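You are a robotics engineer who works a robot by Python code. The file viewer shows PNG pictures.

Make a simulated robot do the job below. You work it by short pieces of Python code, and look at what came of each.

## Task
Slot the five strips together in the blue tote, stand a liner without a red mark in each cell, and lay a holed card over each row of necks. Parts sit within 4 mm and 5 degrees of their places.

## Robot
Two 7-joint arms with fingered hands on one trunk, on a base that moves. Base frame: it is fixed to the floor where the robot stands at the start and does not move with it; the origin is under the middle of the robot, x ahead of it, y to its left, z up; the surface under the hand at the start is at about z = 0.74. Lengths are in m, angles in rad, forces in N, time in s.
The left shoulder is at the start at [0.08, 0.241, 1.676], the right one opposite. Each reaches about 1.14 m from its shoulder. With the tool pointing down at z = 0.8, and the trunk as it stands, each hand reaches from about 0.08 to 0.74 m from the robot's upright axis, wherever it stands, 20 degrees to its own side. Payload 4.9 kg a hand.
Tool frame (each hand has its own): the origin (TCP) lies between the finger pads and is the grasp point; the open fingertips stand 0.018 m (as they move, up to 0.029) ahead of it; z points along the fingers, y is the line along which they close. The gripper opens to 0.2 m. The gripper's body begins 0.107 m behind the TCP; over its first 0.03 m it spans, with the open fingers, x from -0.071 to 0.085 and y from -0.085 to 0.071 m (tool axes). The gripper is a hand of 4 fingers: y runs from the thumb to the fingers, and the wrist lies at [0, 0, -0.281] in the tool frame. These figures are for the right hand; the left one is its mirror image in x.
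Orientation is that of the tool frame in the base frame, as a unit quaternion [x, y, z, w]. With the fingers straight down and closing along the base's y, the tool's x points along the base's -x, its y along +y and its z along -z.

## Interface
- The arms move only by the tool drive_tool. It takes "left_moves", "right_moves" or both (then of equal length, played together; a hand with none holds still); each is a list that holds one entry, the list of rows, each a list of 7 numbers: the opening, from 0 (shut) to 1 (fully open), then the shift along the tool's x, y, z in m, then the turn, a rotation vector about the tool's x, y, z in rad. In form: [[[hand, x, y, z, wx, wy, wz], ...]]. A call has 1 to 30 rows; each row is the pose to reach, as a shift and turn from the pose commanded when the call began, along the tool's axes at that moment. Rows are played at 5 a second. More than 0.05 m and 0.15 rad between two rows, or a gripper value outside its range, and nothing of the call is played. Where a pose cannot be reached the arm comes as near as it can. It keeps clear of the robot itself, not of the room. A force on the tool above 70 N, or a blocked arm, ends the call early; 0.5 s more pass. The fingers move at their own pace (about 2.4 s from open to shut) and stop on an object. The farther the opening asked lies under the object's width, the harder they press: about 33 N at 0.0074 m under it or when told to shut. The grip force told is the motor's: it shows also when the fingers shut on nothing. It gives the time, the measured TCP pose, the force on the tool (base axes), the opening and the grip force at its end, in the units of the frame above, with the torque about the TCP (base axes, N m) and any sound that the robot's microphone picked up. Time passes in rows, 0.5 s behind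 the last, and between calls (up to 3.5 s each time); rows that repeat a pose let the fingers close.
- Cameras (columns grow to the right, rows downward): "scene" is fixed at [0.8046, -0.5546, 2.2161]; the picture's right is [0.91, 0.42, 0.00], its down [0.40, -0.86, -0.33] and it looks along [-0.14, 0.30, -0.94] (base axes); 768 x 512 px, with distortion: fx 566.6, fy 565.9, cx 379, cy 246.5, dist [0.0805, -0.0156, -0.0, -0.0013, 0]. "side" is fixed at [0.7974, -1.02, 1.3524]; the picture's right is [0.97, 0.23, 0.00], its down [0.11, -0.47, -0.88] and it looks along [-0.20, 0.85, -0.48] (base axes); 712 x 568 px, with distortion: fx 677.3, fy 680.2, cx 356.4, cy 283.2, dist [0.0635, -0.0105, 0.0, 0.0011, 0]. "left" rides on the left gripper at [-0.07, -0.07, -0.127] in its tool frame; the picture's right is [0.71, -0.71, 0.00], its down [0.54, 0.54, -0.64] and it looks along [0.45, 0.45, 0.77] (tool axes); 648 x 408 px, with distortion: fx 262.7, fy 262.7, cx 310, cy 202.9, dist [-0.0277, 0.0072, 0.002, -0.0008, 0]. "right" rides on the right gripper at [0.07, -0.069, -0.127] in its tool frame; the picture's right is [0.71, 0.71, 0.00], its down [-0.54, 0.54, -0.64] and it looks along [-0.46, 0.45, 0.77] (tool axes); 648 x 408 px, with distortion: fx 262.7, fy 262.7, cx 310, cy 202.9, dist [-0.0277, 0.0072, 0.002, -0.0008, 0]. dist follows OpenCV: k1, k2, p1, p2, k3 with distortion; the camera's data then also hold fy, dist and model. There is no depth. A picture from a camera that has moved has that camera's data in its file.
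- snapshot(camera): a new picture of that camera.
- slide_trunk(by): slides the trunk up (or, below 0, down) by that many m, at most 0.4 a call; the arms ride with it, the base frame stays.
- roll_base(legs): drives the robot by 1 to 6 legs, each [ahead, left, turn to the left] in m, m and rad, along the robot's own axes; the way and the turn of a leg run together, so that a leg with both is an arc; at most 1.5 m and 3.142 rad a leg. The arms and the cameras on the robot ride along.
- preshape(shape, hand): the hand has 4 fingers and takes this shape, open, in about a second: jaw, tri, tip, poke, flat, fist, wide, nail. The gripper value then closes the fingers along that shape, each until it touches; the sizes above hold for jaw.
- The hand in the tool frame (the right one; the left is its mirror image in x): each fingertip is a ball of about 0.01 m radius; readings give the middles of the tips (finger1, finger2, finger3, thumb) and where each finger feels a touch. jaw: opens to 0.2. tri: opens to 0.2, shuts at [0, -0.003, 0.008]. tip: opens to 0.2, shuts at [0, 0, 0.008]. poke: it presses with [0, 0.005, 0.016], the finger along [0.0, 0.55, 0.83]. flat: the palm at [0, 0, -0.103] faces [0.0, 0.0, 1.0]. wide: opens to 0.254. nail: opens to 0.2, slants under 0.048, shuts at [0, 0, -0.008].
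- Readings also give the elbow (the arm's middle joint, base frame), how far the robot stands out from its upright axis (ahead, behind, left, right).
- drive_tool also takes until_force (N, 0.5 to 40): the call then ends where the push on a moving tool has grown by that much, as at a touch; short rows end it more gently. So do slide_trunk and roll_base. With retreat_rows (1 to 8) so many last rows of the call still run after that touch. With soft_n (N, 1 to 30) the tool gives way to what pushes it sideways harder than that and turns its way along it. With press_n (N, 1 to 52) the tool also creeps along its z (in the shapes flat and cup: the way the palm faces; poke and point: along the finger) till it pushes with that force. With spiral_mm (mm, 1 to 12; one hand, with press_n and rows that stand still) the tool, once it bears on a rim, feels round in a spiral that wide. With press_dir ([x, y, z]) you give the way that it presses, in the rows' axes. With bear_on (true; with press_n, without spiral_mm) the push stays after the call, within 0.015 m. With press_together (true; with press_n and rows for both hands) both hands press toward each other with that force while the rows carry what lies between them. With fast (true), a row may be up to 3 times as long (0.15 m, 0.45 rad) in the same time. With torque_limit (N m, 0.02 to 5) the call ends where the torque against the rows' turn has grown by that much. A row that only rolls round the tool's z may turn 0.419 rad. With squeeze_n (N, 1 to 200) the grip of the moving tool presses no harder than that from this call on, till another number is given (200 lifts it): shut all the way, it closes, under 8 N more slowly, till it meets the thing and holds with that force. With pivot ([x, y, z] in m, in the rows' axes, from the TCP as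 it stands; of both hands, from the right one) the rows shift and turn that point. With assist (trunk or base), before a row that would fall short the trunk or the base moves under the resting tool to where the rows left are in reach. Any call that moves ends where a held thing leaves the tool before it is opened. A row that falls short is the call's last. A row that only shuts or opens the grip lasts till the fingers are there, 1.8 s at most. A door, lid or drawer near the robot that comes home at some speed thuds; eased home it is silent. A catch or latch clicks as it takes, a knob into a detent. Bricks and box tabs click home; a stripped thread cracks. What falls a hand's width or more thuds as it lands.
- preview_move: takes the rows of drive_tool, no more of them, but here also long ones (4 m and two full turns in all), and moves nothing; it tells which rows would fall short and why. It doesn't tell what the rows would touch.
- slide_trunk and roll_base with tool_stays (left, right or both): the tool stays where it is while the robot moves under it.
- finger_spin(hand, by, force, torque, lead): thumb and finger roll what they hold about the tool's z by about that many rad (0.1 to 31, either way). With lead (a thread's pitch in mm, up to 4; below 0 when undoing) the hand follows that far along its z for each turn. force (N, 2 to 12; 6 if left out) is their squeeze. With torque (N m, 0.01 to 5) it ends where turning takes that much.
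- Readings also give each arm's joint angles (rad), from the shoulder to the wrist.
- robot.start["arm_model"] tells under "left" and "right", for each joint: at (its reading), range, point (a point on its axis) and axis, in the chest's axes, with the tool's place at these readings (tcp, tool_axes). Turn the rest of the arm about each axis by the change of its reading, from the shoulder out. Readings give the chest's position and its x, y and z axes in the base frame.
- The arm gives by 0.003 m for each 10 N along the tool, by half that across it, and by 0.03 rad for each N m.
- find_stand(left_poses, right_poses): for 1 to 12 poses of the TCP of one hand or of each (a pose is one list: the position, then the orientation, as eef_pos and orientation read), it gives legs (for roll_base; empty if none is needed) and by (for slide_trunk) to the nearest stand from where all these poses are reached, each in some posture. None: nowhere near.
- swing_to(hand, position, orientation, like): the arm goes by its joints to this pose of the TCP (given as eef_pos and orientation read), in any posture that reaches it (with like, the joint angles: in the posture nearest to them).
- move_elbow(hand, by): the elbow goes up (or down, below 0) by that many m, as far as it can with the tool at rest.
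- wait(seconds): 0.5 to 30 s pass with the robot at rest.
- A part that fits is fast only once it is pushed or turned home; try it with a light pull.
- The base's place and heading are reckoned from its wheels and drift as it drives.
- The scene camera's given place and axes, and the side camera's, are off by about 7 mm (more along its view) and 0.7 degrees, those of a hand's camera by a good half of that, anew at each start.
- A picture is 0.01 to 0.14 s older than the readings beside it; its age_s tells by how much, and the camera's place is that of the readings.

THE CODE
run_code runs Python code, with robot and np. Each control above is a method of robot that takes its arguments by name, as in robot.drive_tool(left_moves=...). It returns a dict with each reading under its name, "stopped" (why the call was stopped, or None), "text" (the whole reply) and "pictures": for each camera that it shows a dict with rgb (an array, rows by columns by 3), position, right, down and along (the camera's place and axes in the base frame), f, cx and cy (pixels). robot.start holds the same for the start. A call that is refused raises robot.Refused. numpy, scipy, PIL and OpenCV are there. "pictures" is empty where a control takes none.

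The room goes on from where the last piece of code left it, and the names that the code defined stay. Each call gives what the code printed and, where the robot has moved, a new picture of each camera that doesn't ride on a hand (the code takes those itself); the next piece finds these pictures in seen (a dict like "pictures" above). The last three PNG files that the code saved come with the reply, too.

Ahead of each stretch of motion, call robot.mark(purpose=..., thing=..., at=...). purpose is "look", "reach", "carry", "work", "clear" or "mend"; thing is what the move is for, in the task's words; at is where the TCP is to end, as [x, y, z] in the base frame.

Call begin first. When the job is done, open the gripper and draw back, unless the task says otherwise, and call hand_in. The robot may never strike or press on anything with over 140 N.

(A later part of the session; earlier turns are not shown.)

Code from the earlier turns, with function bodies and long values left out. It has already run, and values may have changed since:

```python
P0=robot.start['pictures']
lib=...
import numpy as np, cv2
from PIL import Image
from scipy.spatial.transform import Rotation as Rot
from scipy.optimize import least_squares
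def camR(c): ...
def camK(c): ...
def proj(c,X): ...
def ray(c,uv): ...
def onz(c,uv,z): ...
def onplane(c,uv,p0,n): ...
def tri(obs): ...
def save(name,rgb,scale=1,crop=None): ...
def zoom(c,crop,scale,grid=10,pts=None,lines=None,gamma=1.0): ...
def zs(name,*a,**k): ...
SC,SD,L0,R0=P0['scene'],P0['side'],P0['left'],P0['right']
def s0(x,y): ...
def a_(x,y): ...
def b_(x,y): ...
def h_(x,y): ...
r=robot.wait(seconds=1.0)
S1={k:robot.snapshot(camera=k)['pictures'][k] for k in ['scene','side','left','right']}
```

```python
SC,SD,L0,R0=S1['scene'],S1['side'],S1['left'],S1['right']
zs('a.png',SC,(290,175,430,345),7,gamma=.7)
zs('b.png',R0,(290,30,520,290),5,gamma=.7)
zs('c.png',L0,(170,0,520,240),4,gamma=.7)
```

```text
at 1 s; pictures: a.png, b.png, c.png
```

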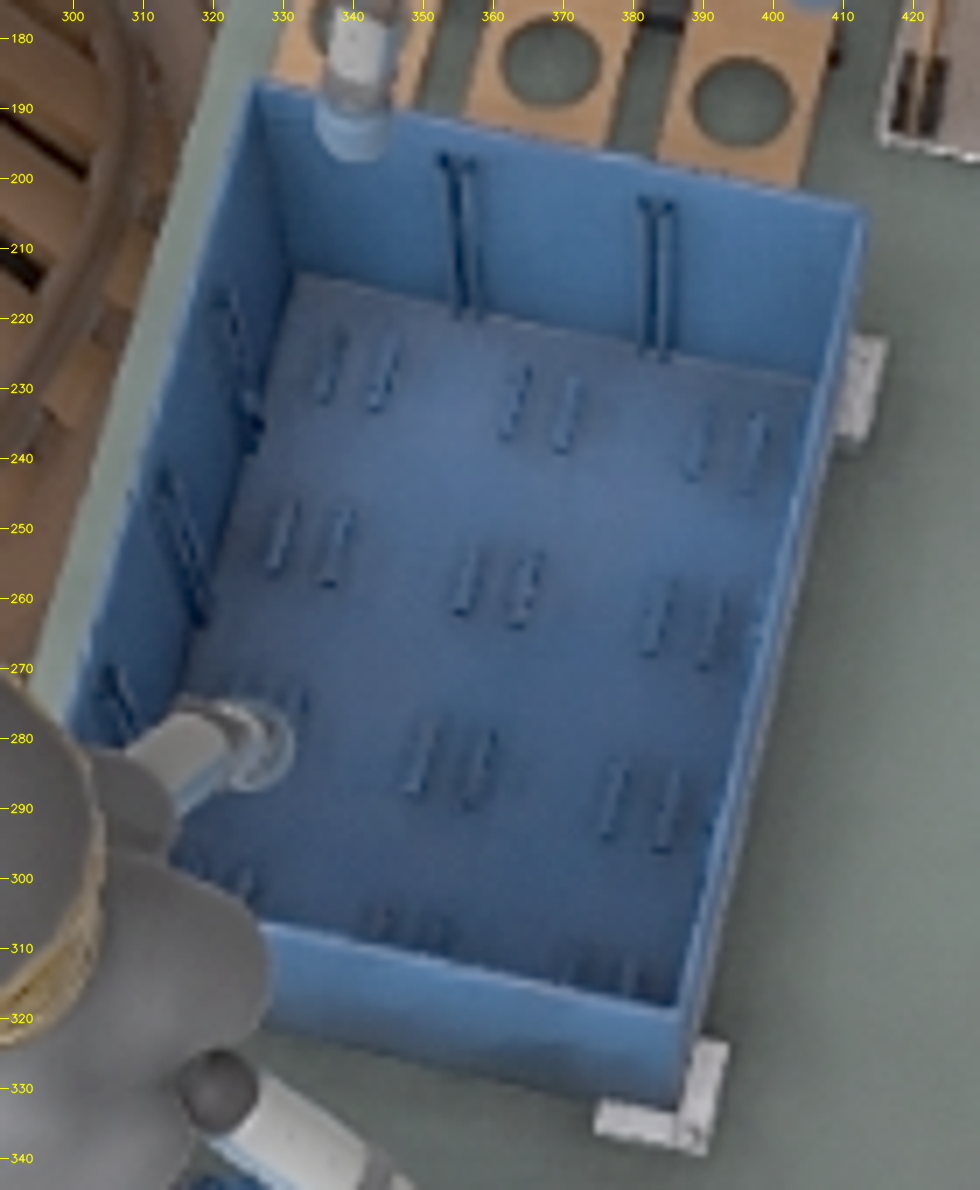

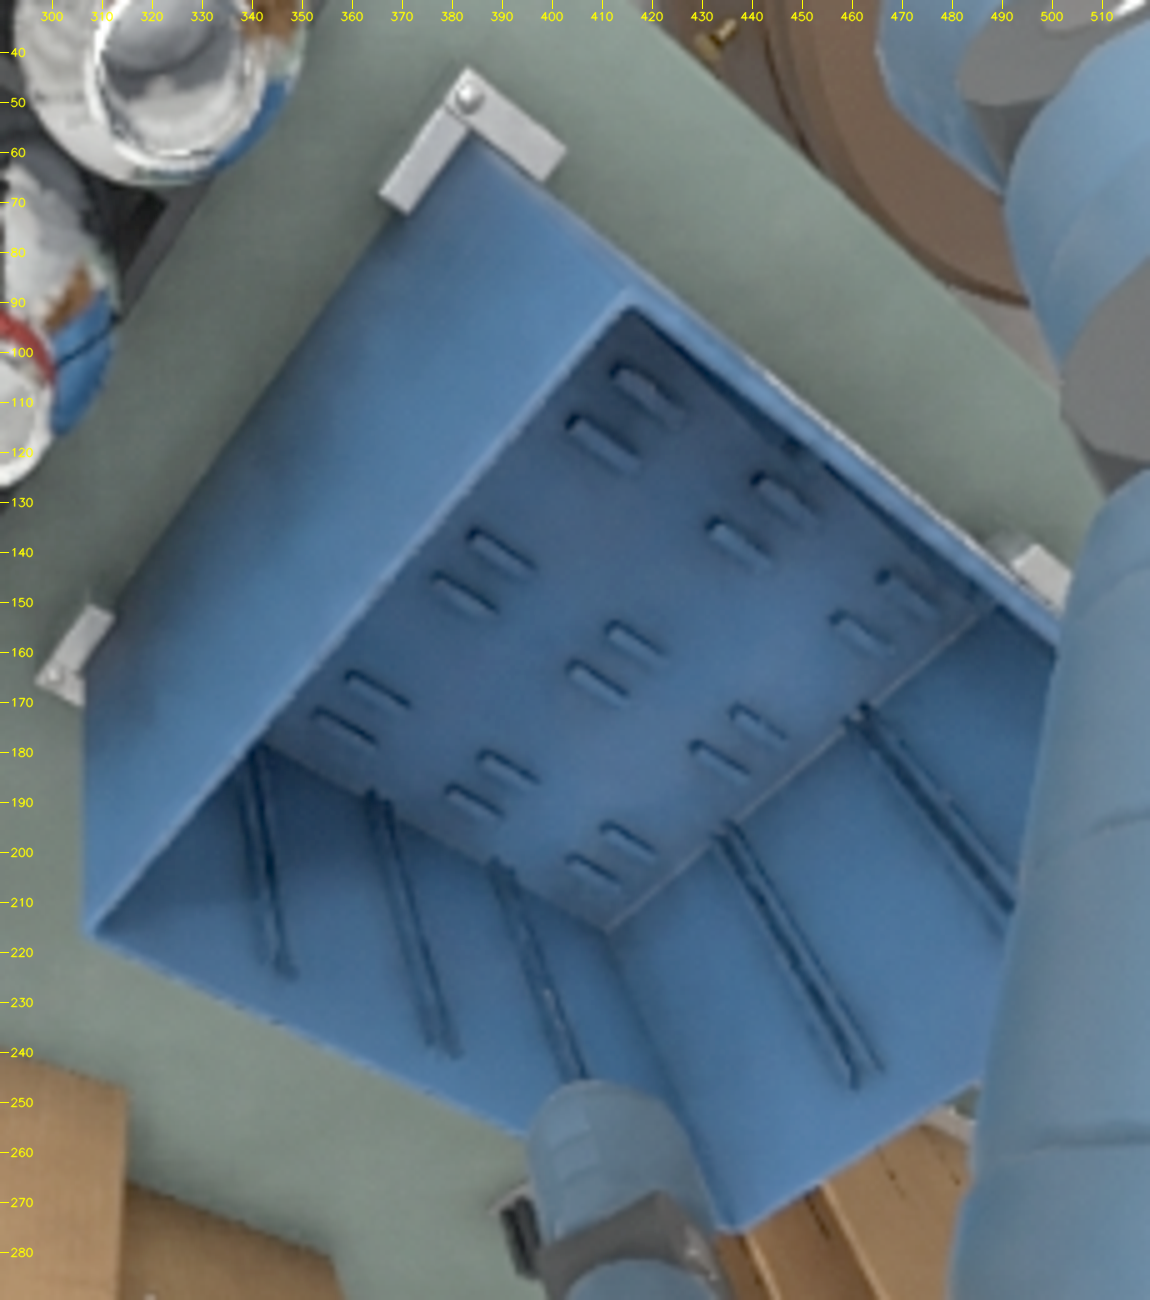

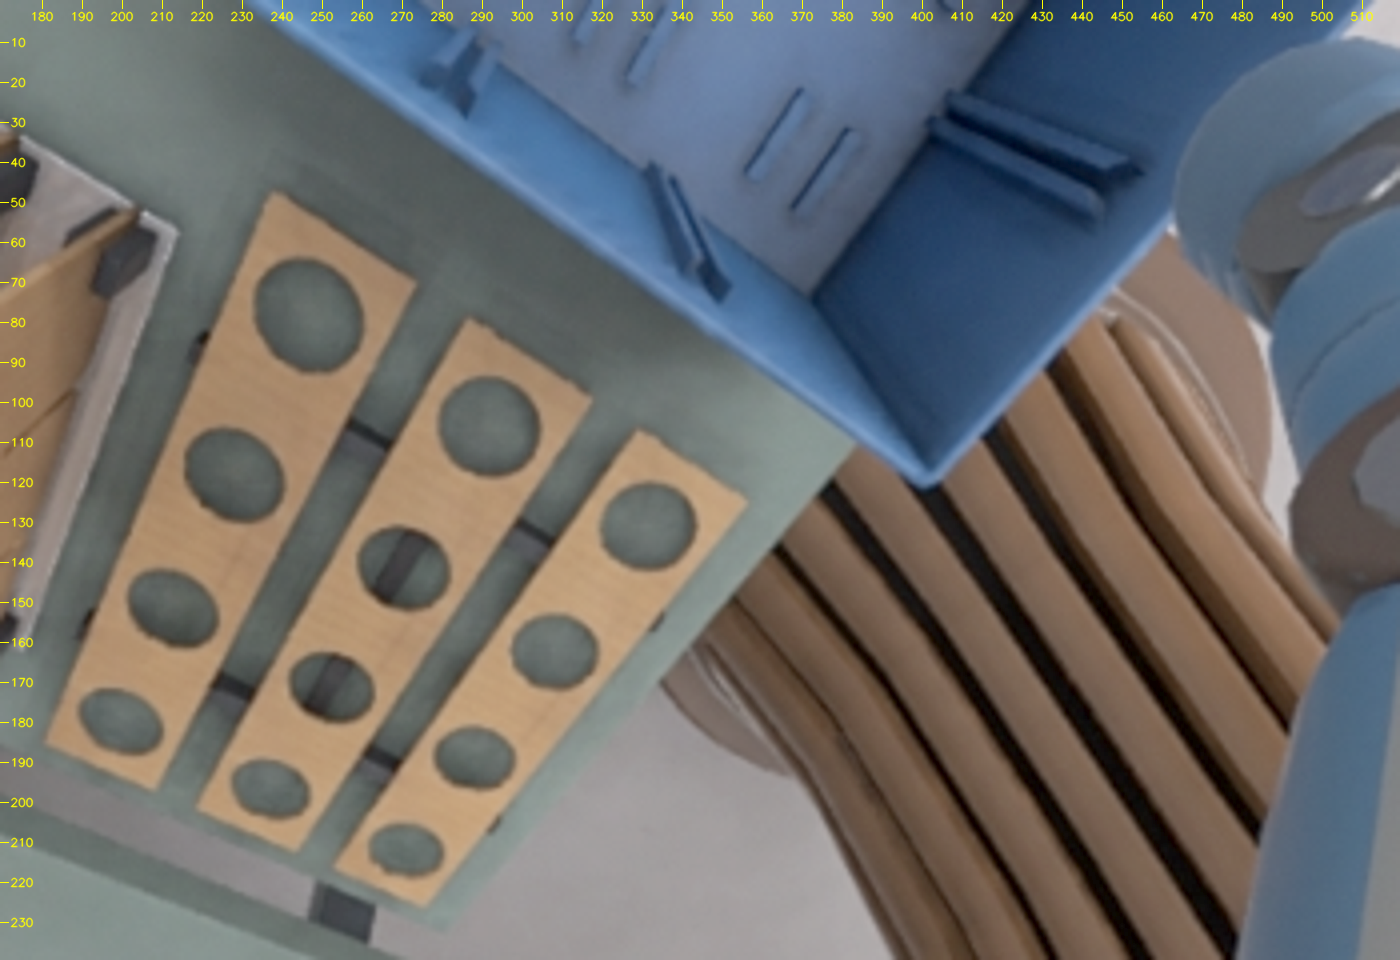

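```python
zs('a.png',SD,(235,205,435,325),7,gamma=.7)
zs('b.png',SC,(325,90,510,215),7,gamma=.8)
zs('c.png',SD,(395,150,525,290),8,gamma=.8)
```

```text
at 1 s; pictures: a.png, b.png, c.png
```

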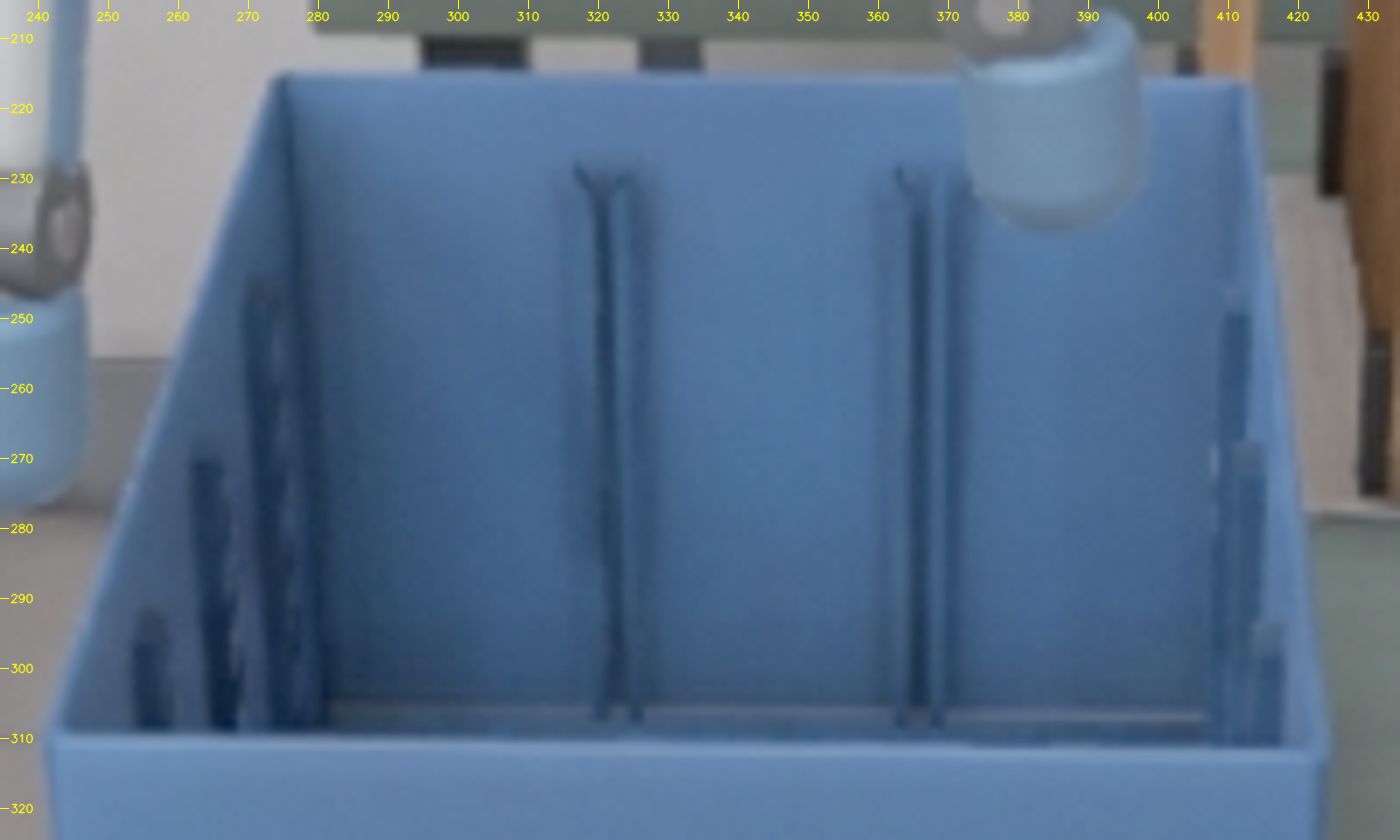

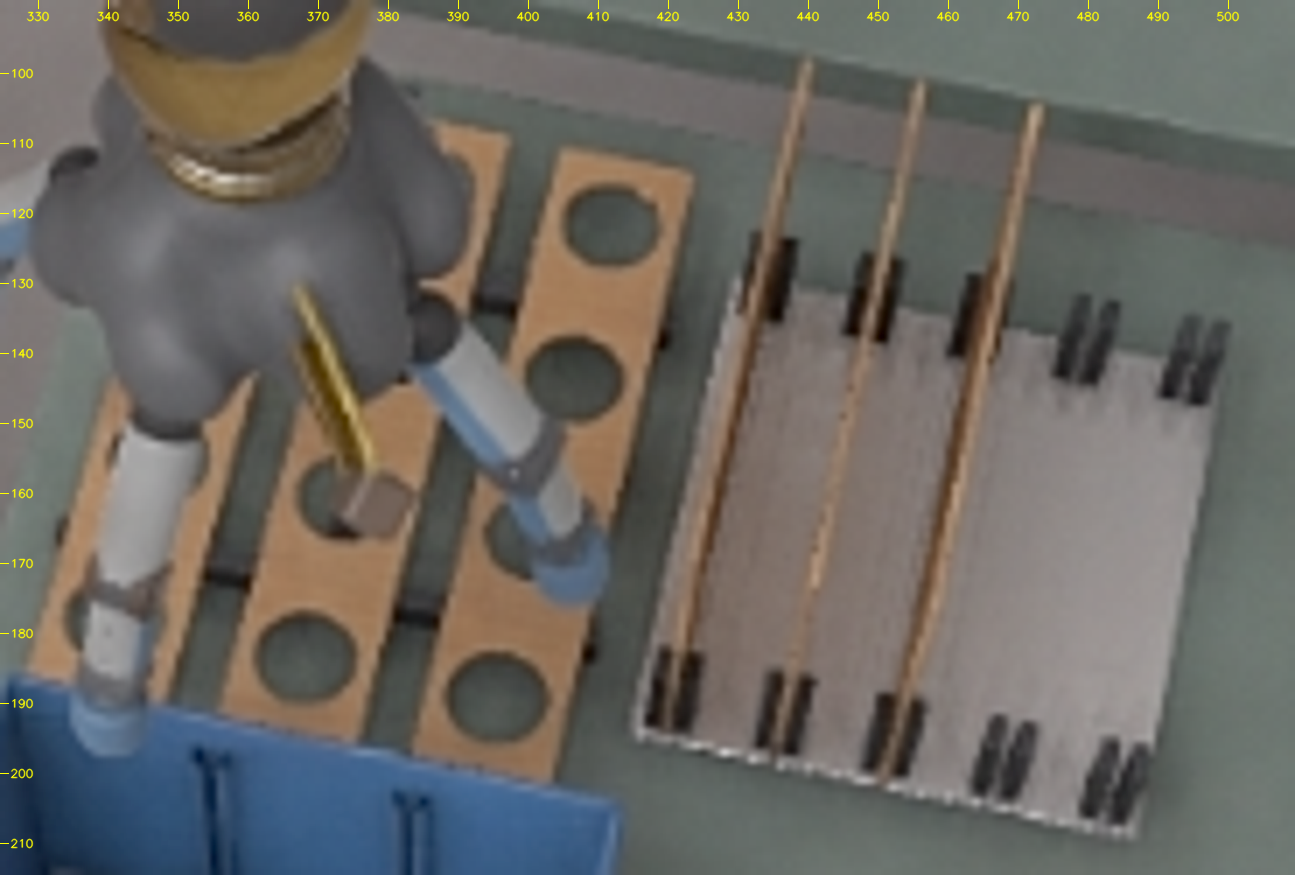

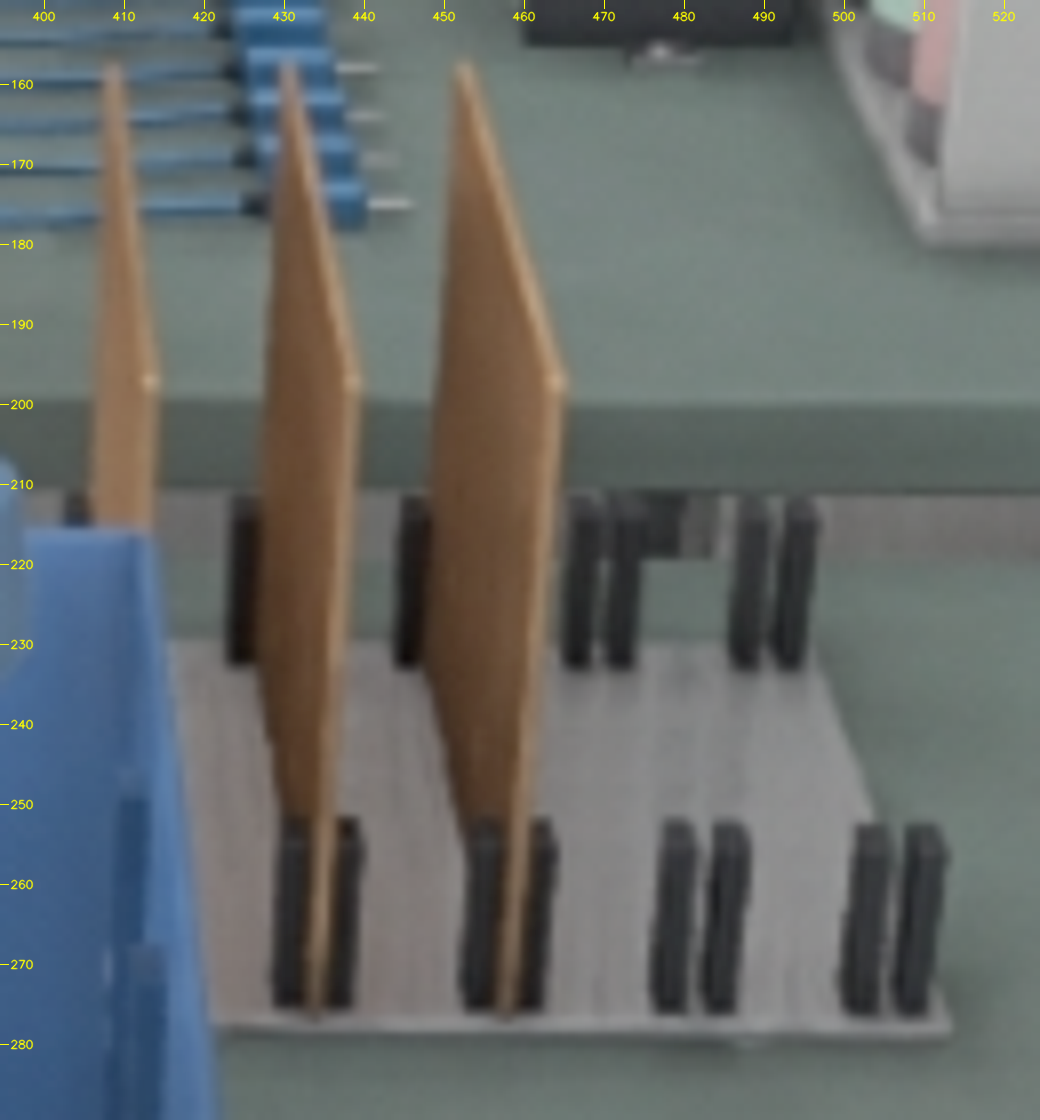

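```python
zs('a.png',SC,(245,335,445,480),6,gamma=1)
zs('b.png',SD,(175,330,575,500),3.5,gamma=1)
zs('c.png',R0,(130,0,370,260),4.5,gamma=1)
```

```text
at 1 s; pictures: a.png, b.png, c.png
```

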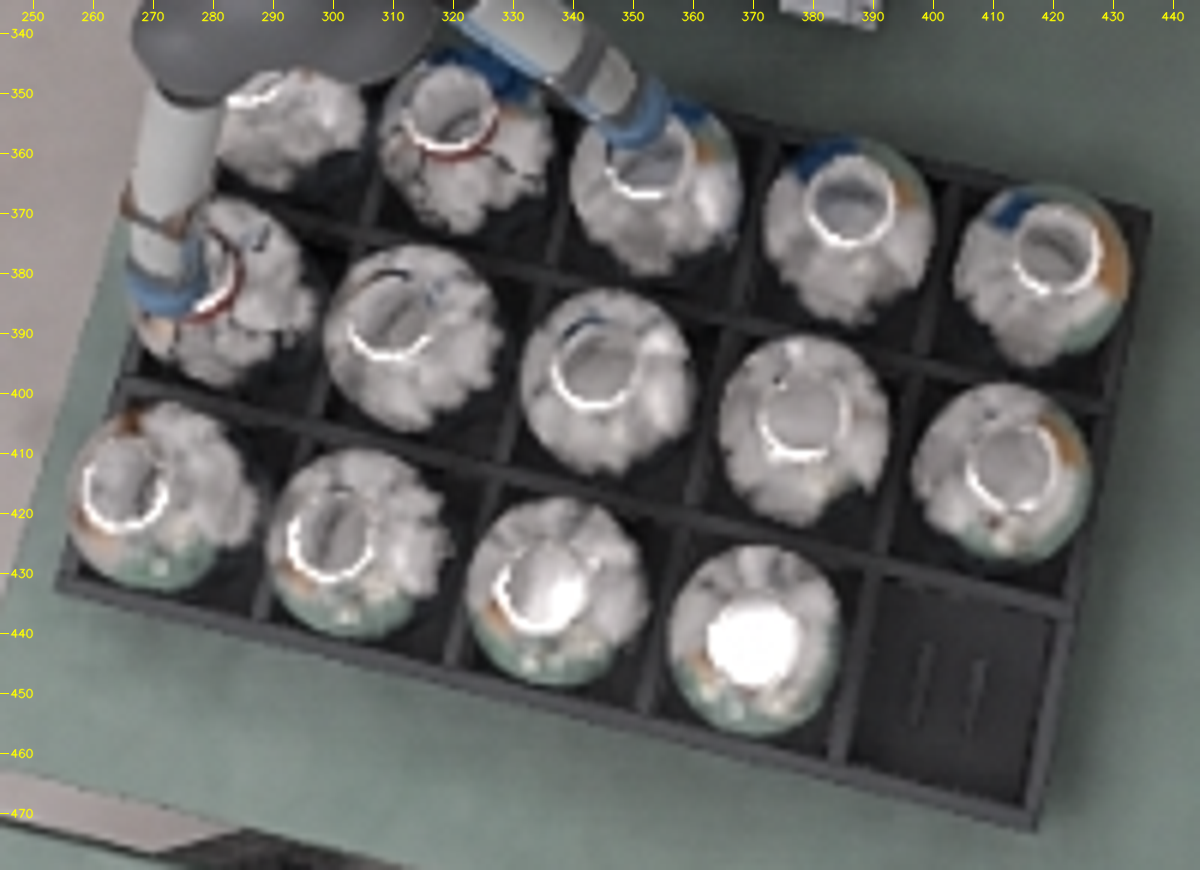

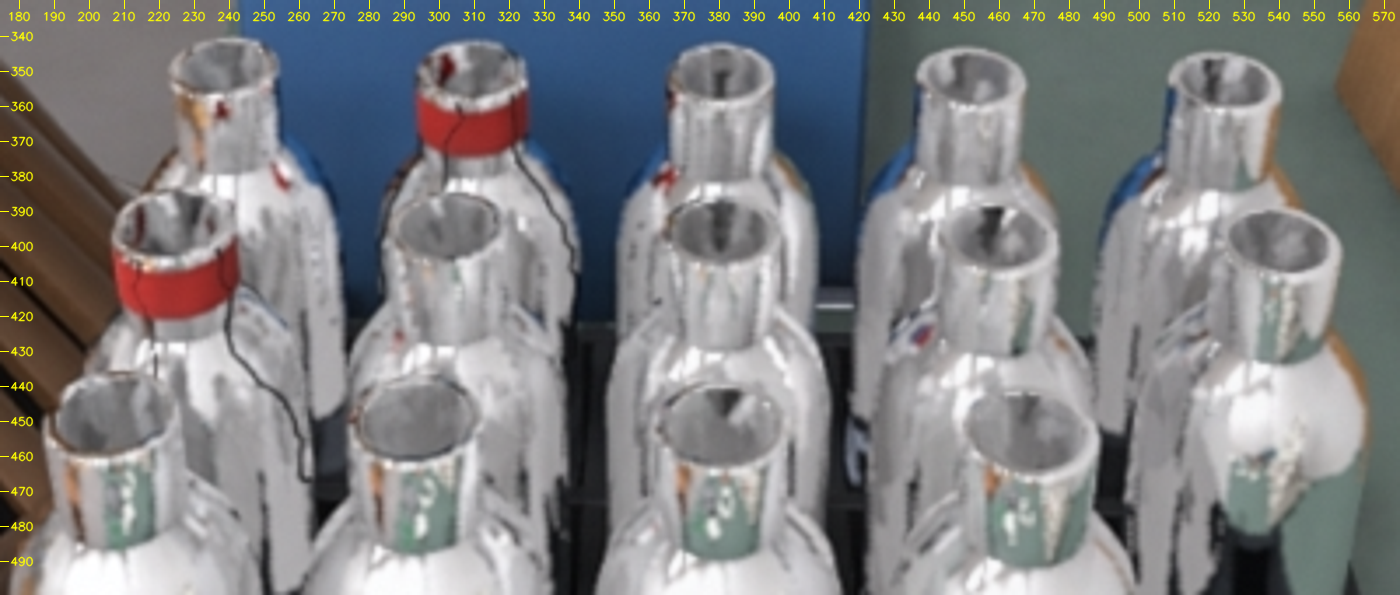

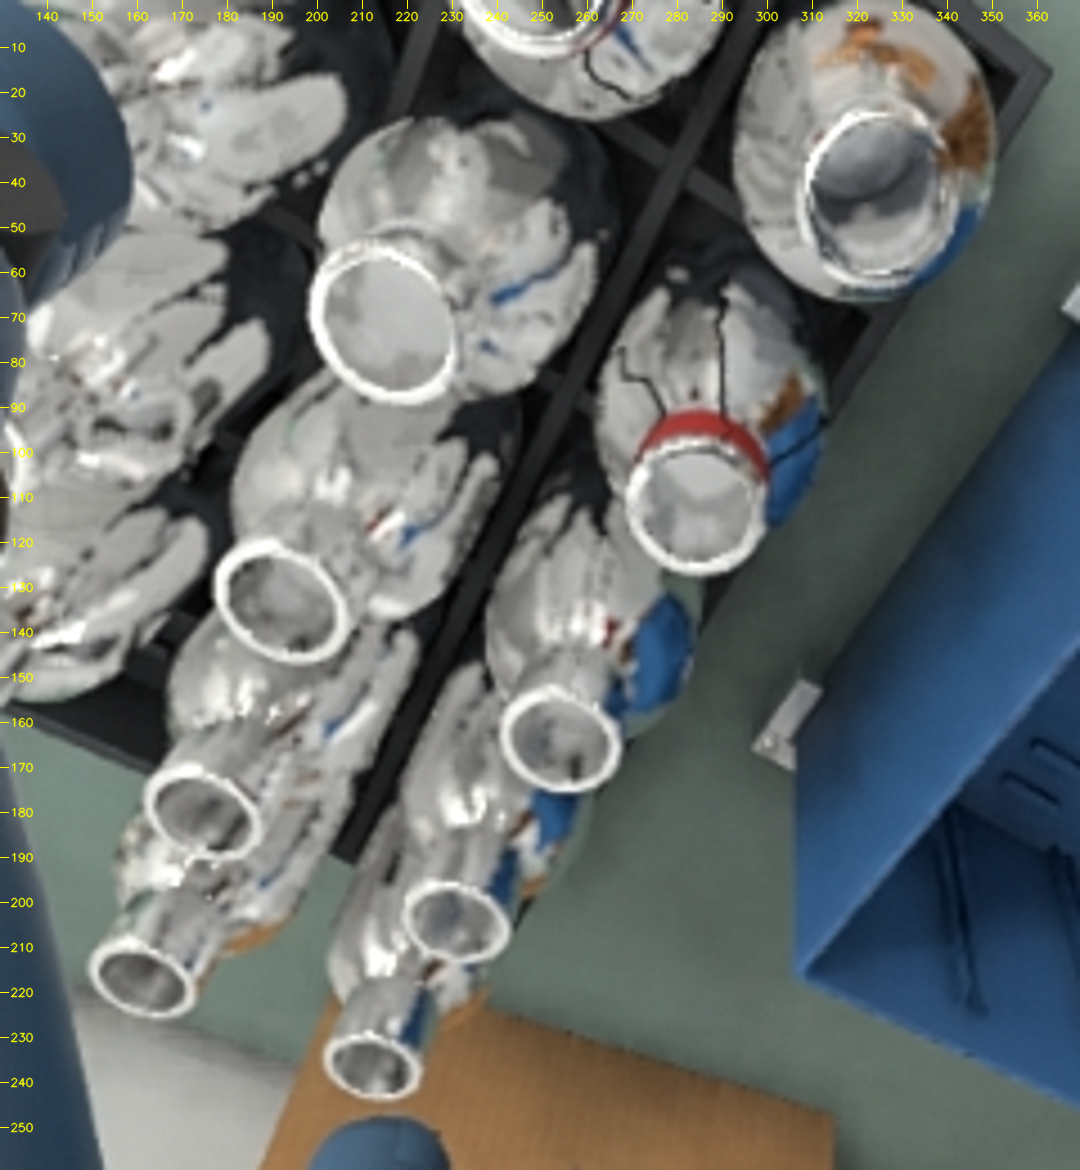

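```python
def Z(x0,y0,s): return lambda x,y: np.array([x0+(x+.5)/s-.5,y0+(y+.5)/s-.5])
OBS=[]  # (view, point name, uv, sigma)
def add(view,f,d,sig=0.5):
    for k,v in d.items(): OBS.append((view,k,f(*v),sig))
add('SC',Z(290,175,7),{'T_fl':(252,81),'T_fr':(868,205),'T_nr':(689,1017),'F_fl':(293,270),'br_nr':(708,1155)})
add('R0',Z(290,30,5),{'T_nl':(628,287),'T_nr':(83,936),'T_fr':(735,1236),'F_fr':(607,932),'br_nr':(35,682)})
add('L0',Z(170,0,4),{'T_fl':(930,491),'F_fl':(810,297)})
add('SD',Z(235,205,7),{'T_fl':(275,71),'T_fr':(1253,79),'T_nl':(45,738),'T_nr':(1331,755)})
# cards
add('L0',Z(170,0,4),{'h20':(309,315),'h21':(234,475),'h22':(173,608),'h23':(121,721),'h10':(489,426),'h11':(404,568),'h12':(332,688),'h13':(271,788),'h00':(648,526),'h01':(555,651),'h02':(475,758),'h03':(406,849),
   'c2_fr':(45,741),'c2_fl':(157,791),'c2_nr':(274,190),'c2_nl':(417,284),'c1_fr':(196,806),'c1_fl':(297,851),'c1_nr':(470,316),'c1_nl':(592,399),'c0_fr':(334,865),'c0_fl':(425,907),'c0_nr':(640,428),'c0_nl':(749,501),'rack_nl':(178,233)},0.4)
add('SC',Z(325,90,7),{'h20':(497,697),'h22':(574,379),'h23':(611,226),'h10':(306,657),'c2_fr':(694,172),'c2_fl':(560,146),'c1_fr':(511,134),'rack_nl':(634,736),'rack_nr':(1136,835),'s0_f':(809,58),'s1_f':(922,81),'s2_f':(1038,103)},0.4)
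add('SD',Z(395,150,8),{'s0_f':(114,62),'s1_f':(289,62),'s2_f':(463,63),'s0_n':(150,381),'s1_n':(352,381),'s2_n':(556,381),'rack_nr':(951,1026)},0.4)
# necks n<col><row>, row 2 nearest to tote
add('SC',Z(245,335,6),{'n12':(449,110),'n32':(850,199),'n42':(1057,248),'n11':(391,316),'n21':(596,366),'n31':(803,416),'n41':(1013,467),'n00':(125,487),'n10':(331,539),'n20':(540,590),'n30':(752,642)},0.5)
add('SD',Z(175,330,3.5),{'n02':(224,69),'n12':(471,72),'n22':(720,74),'n32':(971,77),'n42':(1224,81),'n01':(174,225),'n11':(446,226),'n21':(721,231),'n31':(1001,236),'n41':(1283,241),'n00':(113,415),'n10':(416,418),'n20':(721,424),'n30':(1030,431)},0.5)
add('R0',Z(130,0,4.5),{'n02':(877,196),'n12':(696,506),'n22':(560,738),'n32':(456,922),'n42':(372,1065),'n11':(384,322),'n21':(281,601),'n31':(204,811),'n41':(142,978)},0.5)
# long strips
add('SC',Z(450,190,5),{'A_tn':(255,1069),'A_tf':(269,438),'A_bn':(130,1087),'A_bf':(154,514),'B_tf':(351,88),'B_tn':(272,648),'A_s0':(194,919),'A_s1':(201,764),'A_s2':(206,613)},0.6)
add('R0',Z(160,200,5),{'A_tn':(105,379),'A_tf':(762,536),'A_bf':(777,236),'B_tf':(1055,639),'B_bf':(982,406),'A_s1':(489,297),'A_s2':(636,340),'B_s1':(800,445),'B_s2':(912,477)},0.5)
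add('SD',Z(540,190,4),{'A_tn':(646,797),'A_tf':(204,296),'A_bn':(428,1240),'A_bf':(66,660),'B_tf':(110,90),'B_tn':(343,438),'B_bf':(119,425),'A_s0':(406,861),'A_s1':(299,714),'A_s2':(206,589)},0.7)
VIEWS={'SC':dict(c=SC,kind='scene'),'SD':dict(c=SD,kind='side'),'L0':dict(c=L0,kind='left'),'R0':dict(c=R0,kind='right')}
def corr(c,p):
    # p: dpos in camera axes, rotvec in camera axes
    R=camR(c); d=dict(c)
    d['position']=np.asarray(c['position'])+p[:3]@R
    Rn=Rot.from_rotvec(p[3:6]).as_matrix().T@R
    d['right'],d['down'],d['along']=Rn
    return d
def rz(a): return np.array([[np.cos(a),-np.sin(a),0],[np.sin(a),np.cos(a),0],[0,0,1]])
par0=dict(tx=.565,ty=-.173,tyaw=.22,tw=.116,tl=.153,tz=.908,twall=.003,fz=.745,
  kx=.68,ky=-.53,kyaw=.22,kpx=.078,kpy=.078,kz=.94,cz=.77,cp=.074,cw=.028,cl=.145,
  c0x=.42,c0y=.17,c0a=.22,c1x=.49,c1y=.18,c1a=.22,c2x=.56,c2y=.2,c2a=.22,
  Ax=.94,Ay=-.23,Aa=.33,At=.17,Bx=.96,By=-.03,Ba=.25,Bt=-.15,SL=.148,SH=.16,z0=.74,sp=.074,sd=.08)
def stripPt(m,s,u,h):
    R=rz(m[s+'a'])@Rot.from_rotvec([0,m[s+'t'],0]).as_matrix()
    return np.array([m[s+'x'],m[s+'y'],m['z0']])+R@np.array([0,u,h])
def model(m,k):
    if k[:2] in('T_','F_'):
        sx=1 if k[3]=='r' else -1; sy=1 if k[2]=='f' else -1
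        w=0 if k[0]=='T' else m['twall']
        return np.array([m['tx'],m['ty'],0])+rz(m['tyaw'])@np.array([sx*(m['tw']-w),sy*(m['tl']-w),m['tz'] if k[0]=='T' else m['fz']])
    if k[0]=='n' and k[1].isdigit():
        return np.array([m['kx'],m['ky'],0])+rz(m['kyaw'])@np.array([(int(k[1])-2)*m['kpx'],(int(k[2])-1)*m['kpy'],m['kz']])
    if k[0]=='h' and k[1].isdigit():
        c='c'+k[1]; return np.array([m[c+'x'],m[c+'y'],0])+rz(m[c+'a'])@np.array([0,(int(k[2])-1.5)*m['cp'],m['cz']])
    if k[0]=='c' and k[1].isdigit():
        c='c'+k[1]; sx=1 if k[4]=='r' else -1; sy=1 if k[3]=='f' else -1
        return np.array([m[c+'x'],m[c+'y'],0])+rz(m[c+'a'])@np.array([sx*m['cw'],sy*m['cl'],m['cz']])
    if k[:2] in('A_','B_'):
        if k[2]=='s': return stripPt(m,k[0],(int(k[3])-1)*m['sp'],m['sd'])
        return stripPt(m,k[0],m['SL']*(1 if k[3]=='f' else -1),m['SH'] if k[2]=='t' else 0)
    return None
def BA(OBS,VIEWS,par0,extra=None,verbose=True):
    names=list(par0); kinds=['scene','side','left','right']
    from collections import Counter
    cnt=Counter(o[1] for o in OBS)
    free=[k for k in cnt if model(par0,k) is None and cnt[k]>1]
    ob=[o for o in OBS if model(par0,o[1]) is not None or o[1] in free]
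    X0=[tri([(VIEWS[o[0]]['c'],o[2]) for o in ob if o[1]==k])[0] for k in free]
    x0=np.r_[[par0[n] for n in names],np.zeros(24),np.ravel(X0)]
    n=len(names)
    def un(x):
        m=dict(zip(names,x[:n])); C={k:x[n+6*i:n+6*i+6] for i,k in enumerate(kinds)}
        F={k:x[n+24+3*i:n+27+3*i] for i,k in enumerate(free)}
        return m,C,F
    def res(x,det=False):
        m,C,F=un(x); out=[]; D=[]
        for v in VIEWS:
            oo=[o for o in ob if o[0]==v]
            if not oo: continue
            c=corr(VIEWS[v]['c'],C[VIEWS[v]['kind']])
            X=np.array([F[o[1]] if o[1] in F else model(m,o[1]) for o in oo])
            e=proj(c,X)-np.array([o[2] for o in oo])
            out.append((e/np.array([o[3] for o in oo])[:,None]).ravel())
            D+=[(v,o[1],ee) for o,ee in zip(oo,e)]
        for k in kinds:
            s=1 if k in('scene','side') else .55
            out.append(C[k]/(s*np.array([.004,.004,.007,.007,.007,.007])))
        out.append([(m['twall']-.003)/.001,(m['z0']-.74)/.01])
        if extra: out.append(extra(m,F))
        return D if det else np.concatenate(out)
    r=least_squares(res,x0,loss='soft_l1',f_scale=2,x_scale='jac')
    m,C,F=un(r.x); cov=np.linalg.pinv(r.jac.T@r.jac); sd=np.sqrt(np.diag(cov))
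    if verbose:
        print('cost',r.cost,len(r.fun))
        print(' '.join('%s=%.4f(%.1f)'%(k,m[k],sd[i]*1e3) for i,k in enumerate(names)))
        for k in C: print(k,C[k])
        for k in F: print(k,F[k])
        print([(v,k,np.round(e,1).tolist()) for v,k,e in res(r.x,True) if np.linalg.norm(e)>1.2])
    return m,C,F
M,C,F=BA(OBS,VIEWS,par0)
```

```text
cost 41.43745097874175 264
tx=0.5594(1.9) ty=-0.1780(2.1) tyaw=0.2155(3.0) tw=0.1143(0.6) tl=0.1512(0.8) tz=0.9179(2.8) twall=0.0038(0.7) fz=0.7478(3.9) kx=0.6889(1.8) ky=-0.4964(2.0) kyaw=0.2137(2.8) kpx=0.0776(0.4) kpy=0.0779(0.4) kz=0.9342(2.7) cz=0.7601(5.1) cp=0.0747(0.6) cw=0.0287(0.3) cl=0.1446(1.2) c0x=0.3750(3.1) c0y=0.1565(3.7) c0a=0.2101(3.8) c1x=0.4524(2.7) c1y=0.1736(3.8) c1a=0.2120(3.5) c2x=0.5299(2.5) c2y=0.1904(3.9) c2a=0.2122(3.3) Ax=0.9328(2.5) Ay=-0.2306(2.3) Aa=0.3367(3.8) At=0.1771(5.8) Bx=0.9431(2.9) By=-0.0296(2.9) Ba=0.2317(4.9) Bt=-0.1742(8.7) SL=0.1474(0.8) SH=0.1615(1.2) z0=0.7423(3.6) sp=0.0749(0.7) sd=0.0815(0.9)
scene [-0.0021  0.0012 -0.0054  0.0044 -0.0026 -0.0046]
side [-0.002   0.0008 -0.0008  0.0059 -0.0098 -0.001 ]
left [ 0.0011 -0.0004  0.0035 -0.0015  0.0025 -0.0004]
right [-0.0002  0.0028  0.0031  0.0004 -0.0018  0.0067]
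br_nr [ 0.7202 -0.3123  0.763 ]
rack_nl [0.6073 0.1011 0.7331]
rack_nr [0.8094 0.1387 0.7501]
s0_f [0.5754 0.3098 0.9108]
s1_f [0.619  0.3183 0.9113]
s2_f [0.6624 0.3281 0.911 ]
[('SD', 'n41', [-1.2, 0.1]), ('SD', 'B_bf', [-0.2, -1.9])]
at 1 s; pictures: none, as the robot has not moved
```

```python
cSC,cSD,cL0,cR0=[corr(VIEWS[v]['c'],C[VIEWS[v]['kind']]) for v in ['SC','SD','L0','R0']]
print('table corners',onz(cSC,[s0(57,1170),s0(1002,193),s0(358,195),s0(225,590),s0(848,1290)],M['z0']))
# column silhouette in side camera
for uv in [(52,65),(66,85),(97,125),(100,170),(108,215),(125,270),(160,330),(200,375),(222,392)]:
    d=ray(cSD,uv)[0]; p=cSD['position']; t=-(p[:2]@d[:2])/(d[:2]@d[:2]); X=p+t*d
    print(uv,X,np.linalg.norm(X[:2]))
def quatR(R): return Rot.from_matrix(R).as_quat()
def toolR(yaw,tilt=0.):
    # pinch line (tool y) along heading yaw; tilt: z leans so that wrist moves toward +tool y
    y=np.array([np.cos(yaw),np.sin(yaw),0]); z=np.array([0,0,-1.])
    y2=y*np.cos(tilt)+z*np.sin(tilt); z2=z*np.cos(tilt)-y*np.sin(tilt)
    return np.c_[np.cross(y2,z2),y2,z2]
pA=stripPt(M,'A',-0.037,.148); pB=stripPt(M,'B',0.037,.148)
print(pA,pB)
RA=toolR(M['Aa'],M['At']); RB=toolR(M['Ba'],M['Bt'])
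print(RA,RB)
print(robot.find_stand(right_poses=[list(pA)+list(quatR(RA))],left_poses=[list(pB)+list(quatR(RB))]))
```

```text
table corners [[ 0.508  -0.726   0.7423]
 [ 0.8977  0.4473  0.7423]
 [ 0.3252  0.1784  0.7423]
 [ 0.3982 -0.2388  0.7423]
 [ 1.114  -0.5377  0.7423]]
(52, 65) [0.0131 0.01   1.1209] 0.016479044505825116
(66, 85) [0.0251 0.0186 1.0873] 0.031201535826829378
(97, 125) [0.0554 0.0387 1.0158] 0.06751488757290827
(100, 170) [0.047  0.0333 0.9337] 0.05761679833786871
(108, 215) [0.0456 0.0325 0.8451] 0.05598150325898993
(125, 270) [0.0552 0.0386 0.7257] 0.0673367117788292
(160, 330) [0.0956 0.0618 0.5761] 0.11382270267082113
(200, 375) [0.158  0.0906 0.4493] 0.18212249929723293
(222, 392) [0.1988 0.1053 0.3986] 0.22498504752571208
[ 0.9697 -0.2569  0.888 ] [0.9096 0.0006 0.888 ]
[[-0.3304  0.9291 -0.1663]
 [ 0.9438  0.3252 -0.0582]
 [ 0.     -0.1762 -0.9844]] [[-0.2297  0.9585  0.1687]
 [ 0.9733  0.2262  0.0398]
 [ 0.      0.1734 -0.9849]]
{'stopped': None, 'text': 'legs: [[0.3, -0.075, 0.0]]\nby: -0.3', 'legs': [[0.3, -0.075, 0.0]], 'by': -0.3, 'pictures': {}}
at 1 s; pictures: scene, side
```

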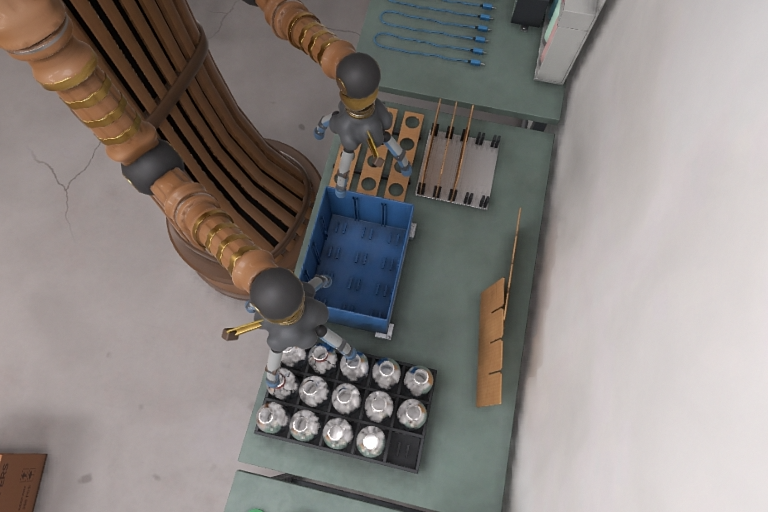

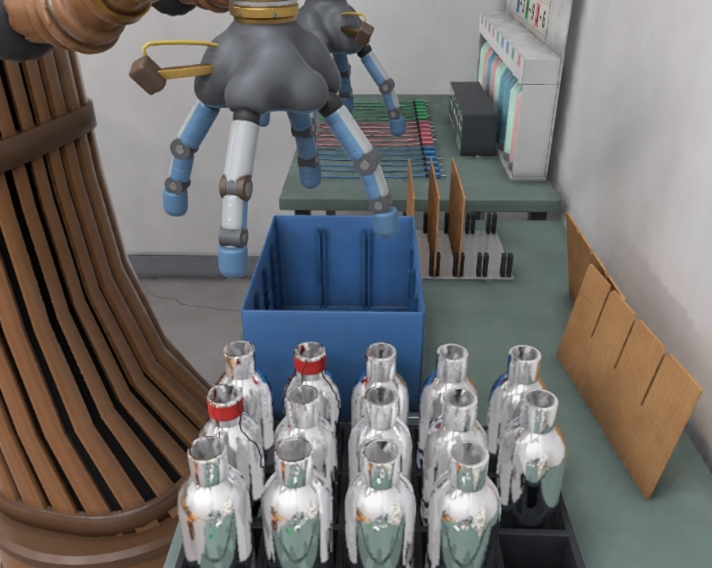

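```python
for k in ['left','right']:
    print(k,P0[k]['position'],S1[k]['position'],S1[k]['along'])
zs('a.png',SC,(440,0,768,512),2.5,grid=20,gamma=1.0)
zs('b.png',SD,(430,0,712,300),4,grid=20,gamma=1.0)
zs('c.png',R0,(0,100,648,408),2.2,grid=20,gamma=1.0)
```

```text
left [ 0.567  -0.0652  1.1883] [ 0.567  -0.0655  1.188 ] [-0.455   0.4556 -0.7651]
right [ 0.4985 -0.4955  1.2168] [ 0.4988 -0.4957  1.2166] [ 0.4531  0.4554 -0.7664]
at 1 s; pictures: a.png, b.png, c.png
```

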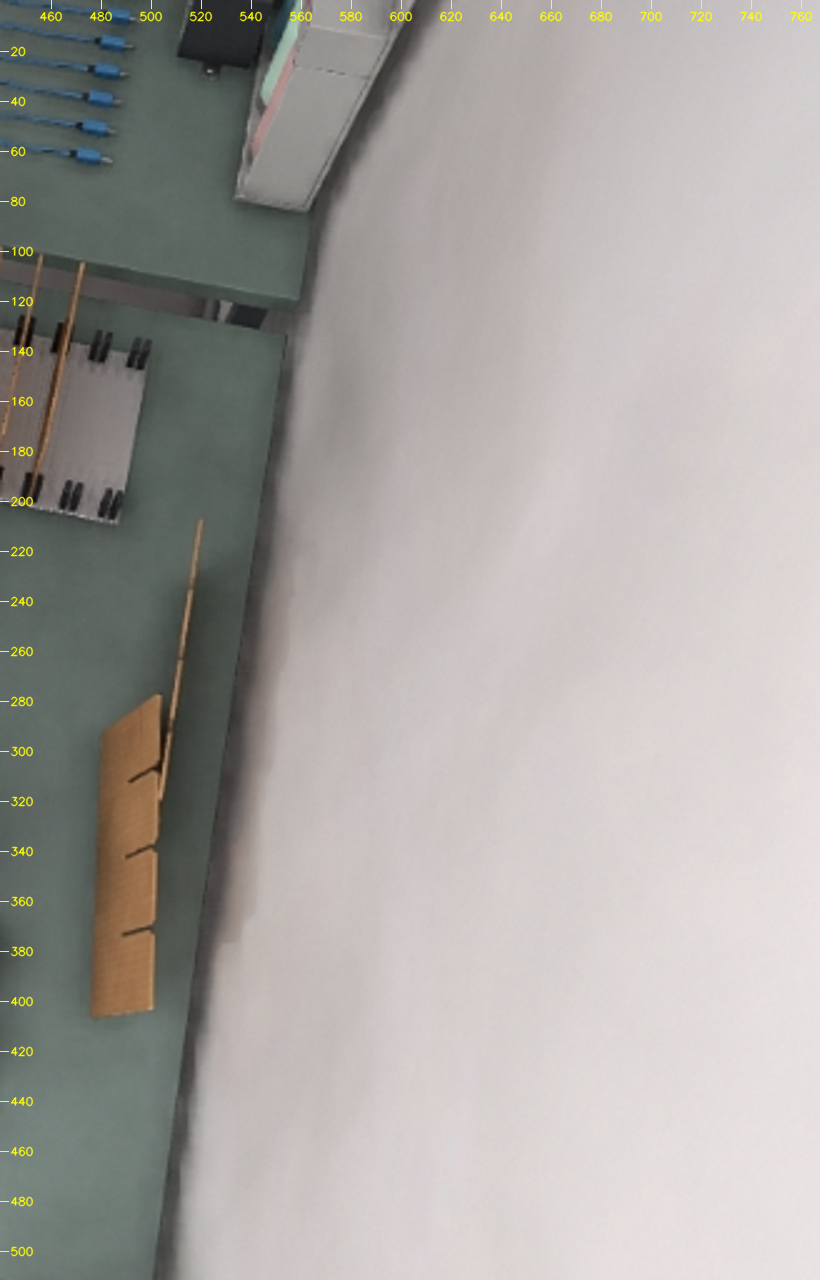

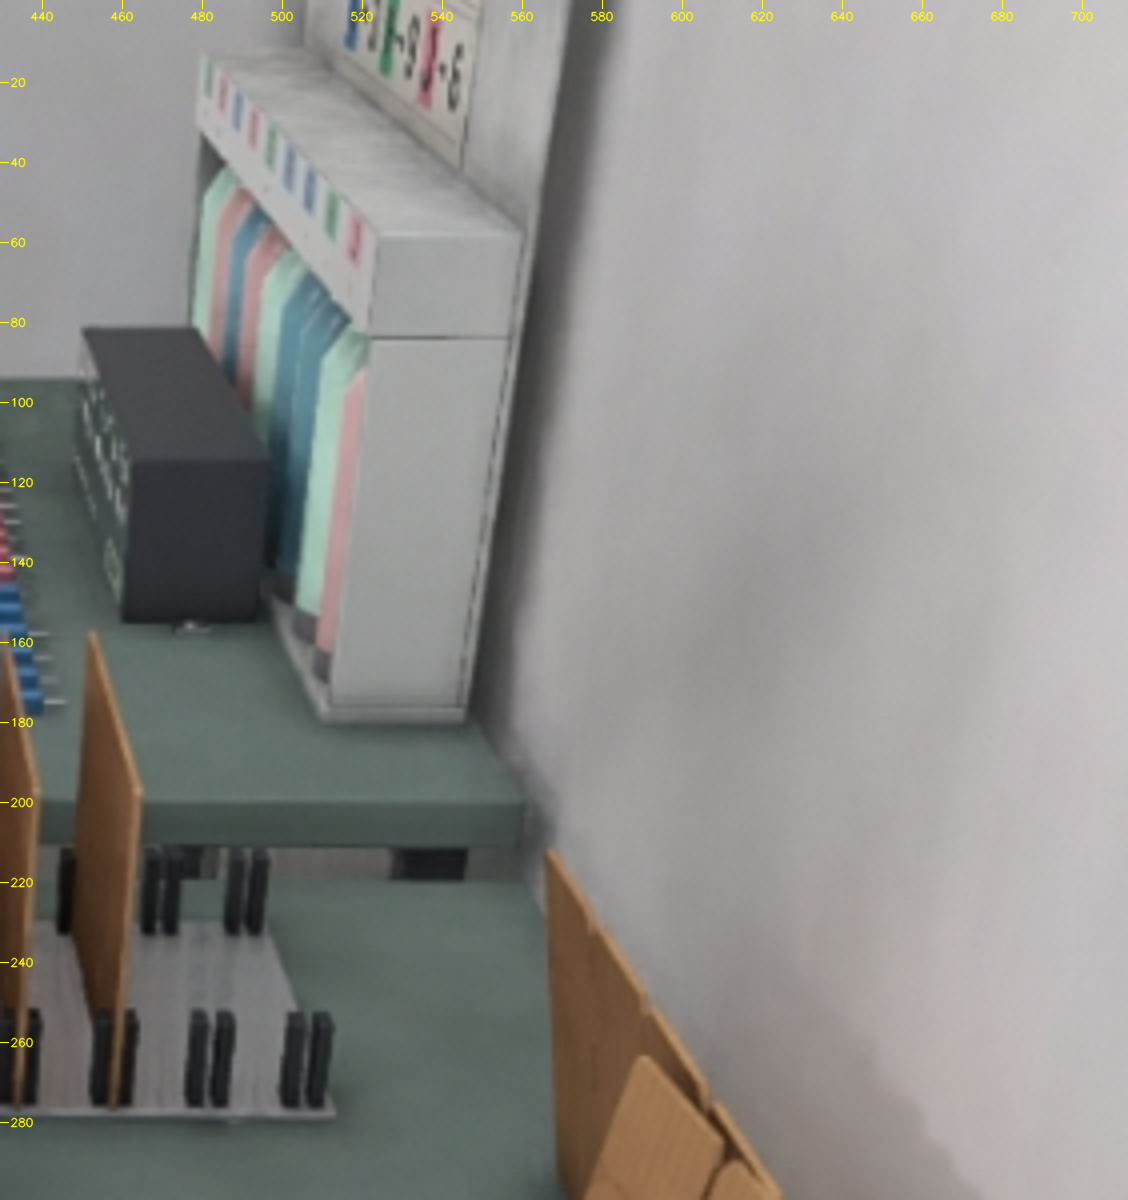

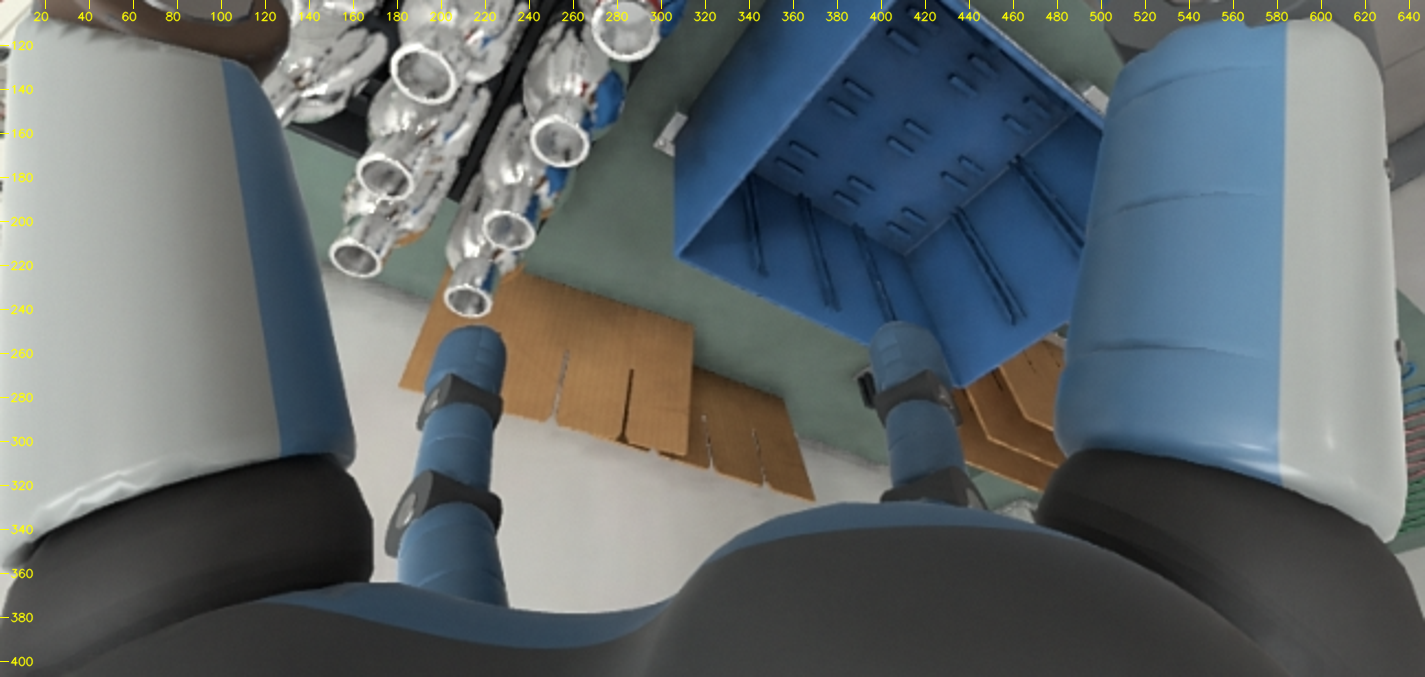

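```python
TY=M['tyaw']
def W(u,v,z): 
    u,v,z=np.broadcast_arrays(u,v,z); return np.stack([u*np.cos(TY)-v*np.sin(TY),u*np.sin(TY)+v*np.cos(TY),z],-1)
def U(p): p=np.asarray(p); return p@rz(TY)
def rect(c,X):
    uv=proj(c,X.reshape(-1,3)).reshape(X.shape[:2]+(2,)).astype(np.float32)
    return cv2.remap(np.asarray(c['rgb']),uv[...,0],uv[...,1],cv2.INTER_LINEAR)
vs=np.arange(0.3,-0.7,-0.002); zz=np.arange(1.1,0.7,-0.002)
V,ZZ=np.meshgrid(vs,zz)
rows=[]
for u in [0.975,0.99,1.005,1.02]:
    ims=[]
    for c in (cSC,cSD):
        a=rect(c,W(u,V,ZZ)).astype(float); a=cv2.GaussianBlur(a,(0,0),1)
        g=(a[...,0]-a[...,1])/(a.mean(2)+1); g=g-np.median(g[a.mean(2)>100])
        ims.append(np.clip(128+g*2500,0,255).astype(np.uint8))
    rows.append(np.hstack(ims))
Image.fromarray(np.vstack(rows)).save('a.png')
```

```text
at 1 s; pictures: a.png
```

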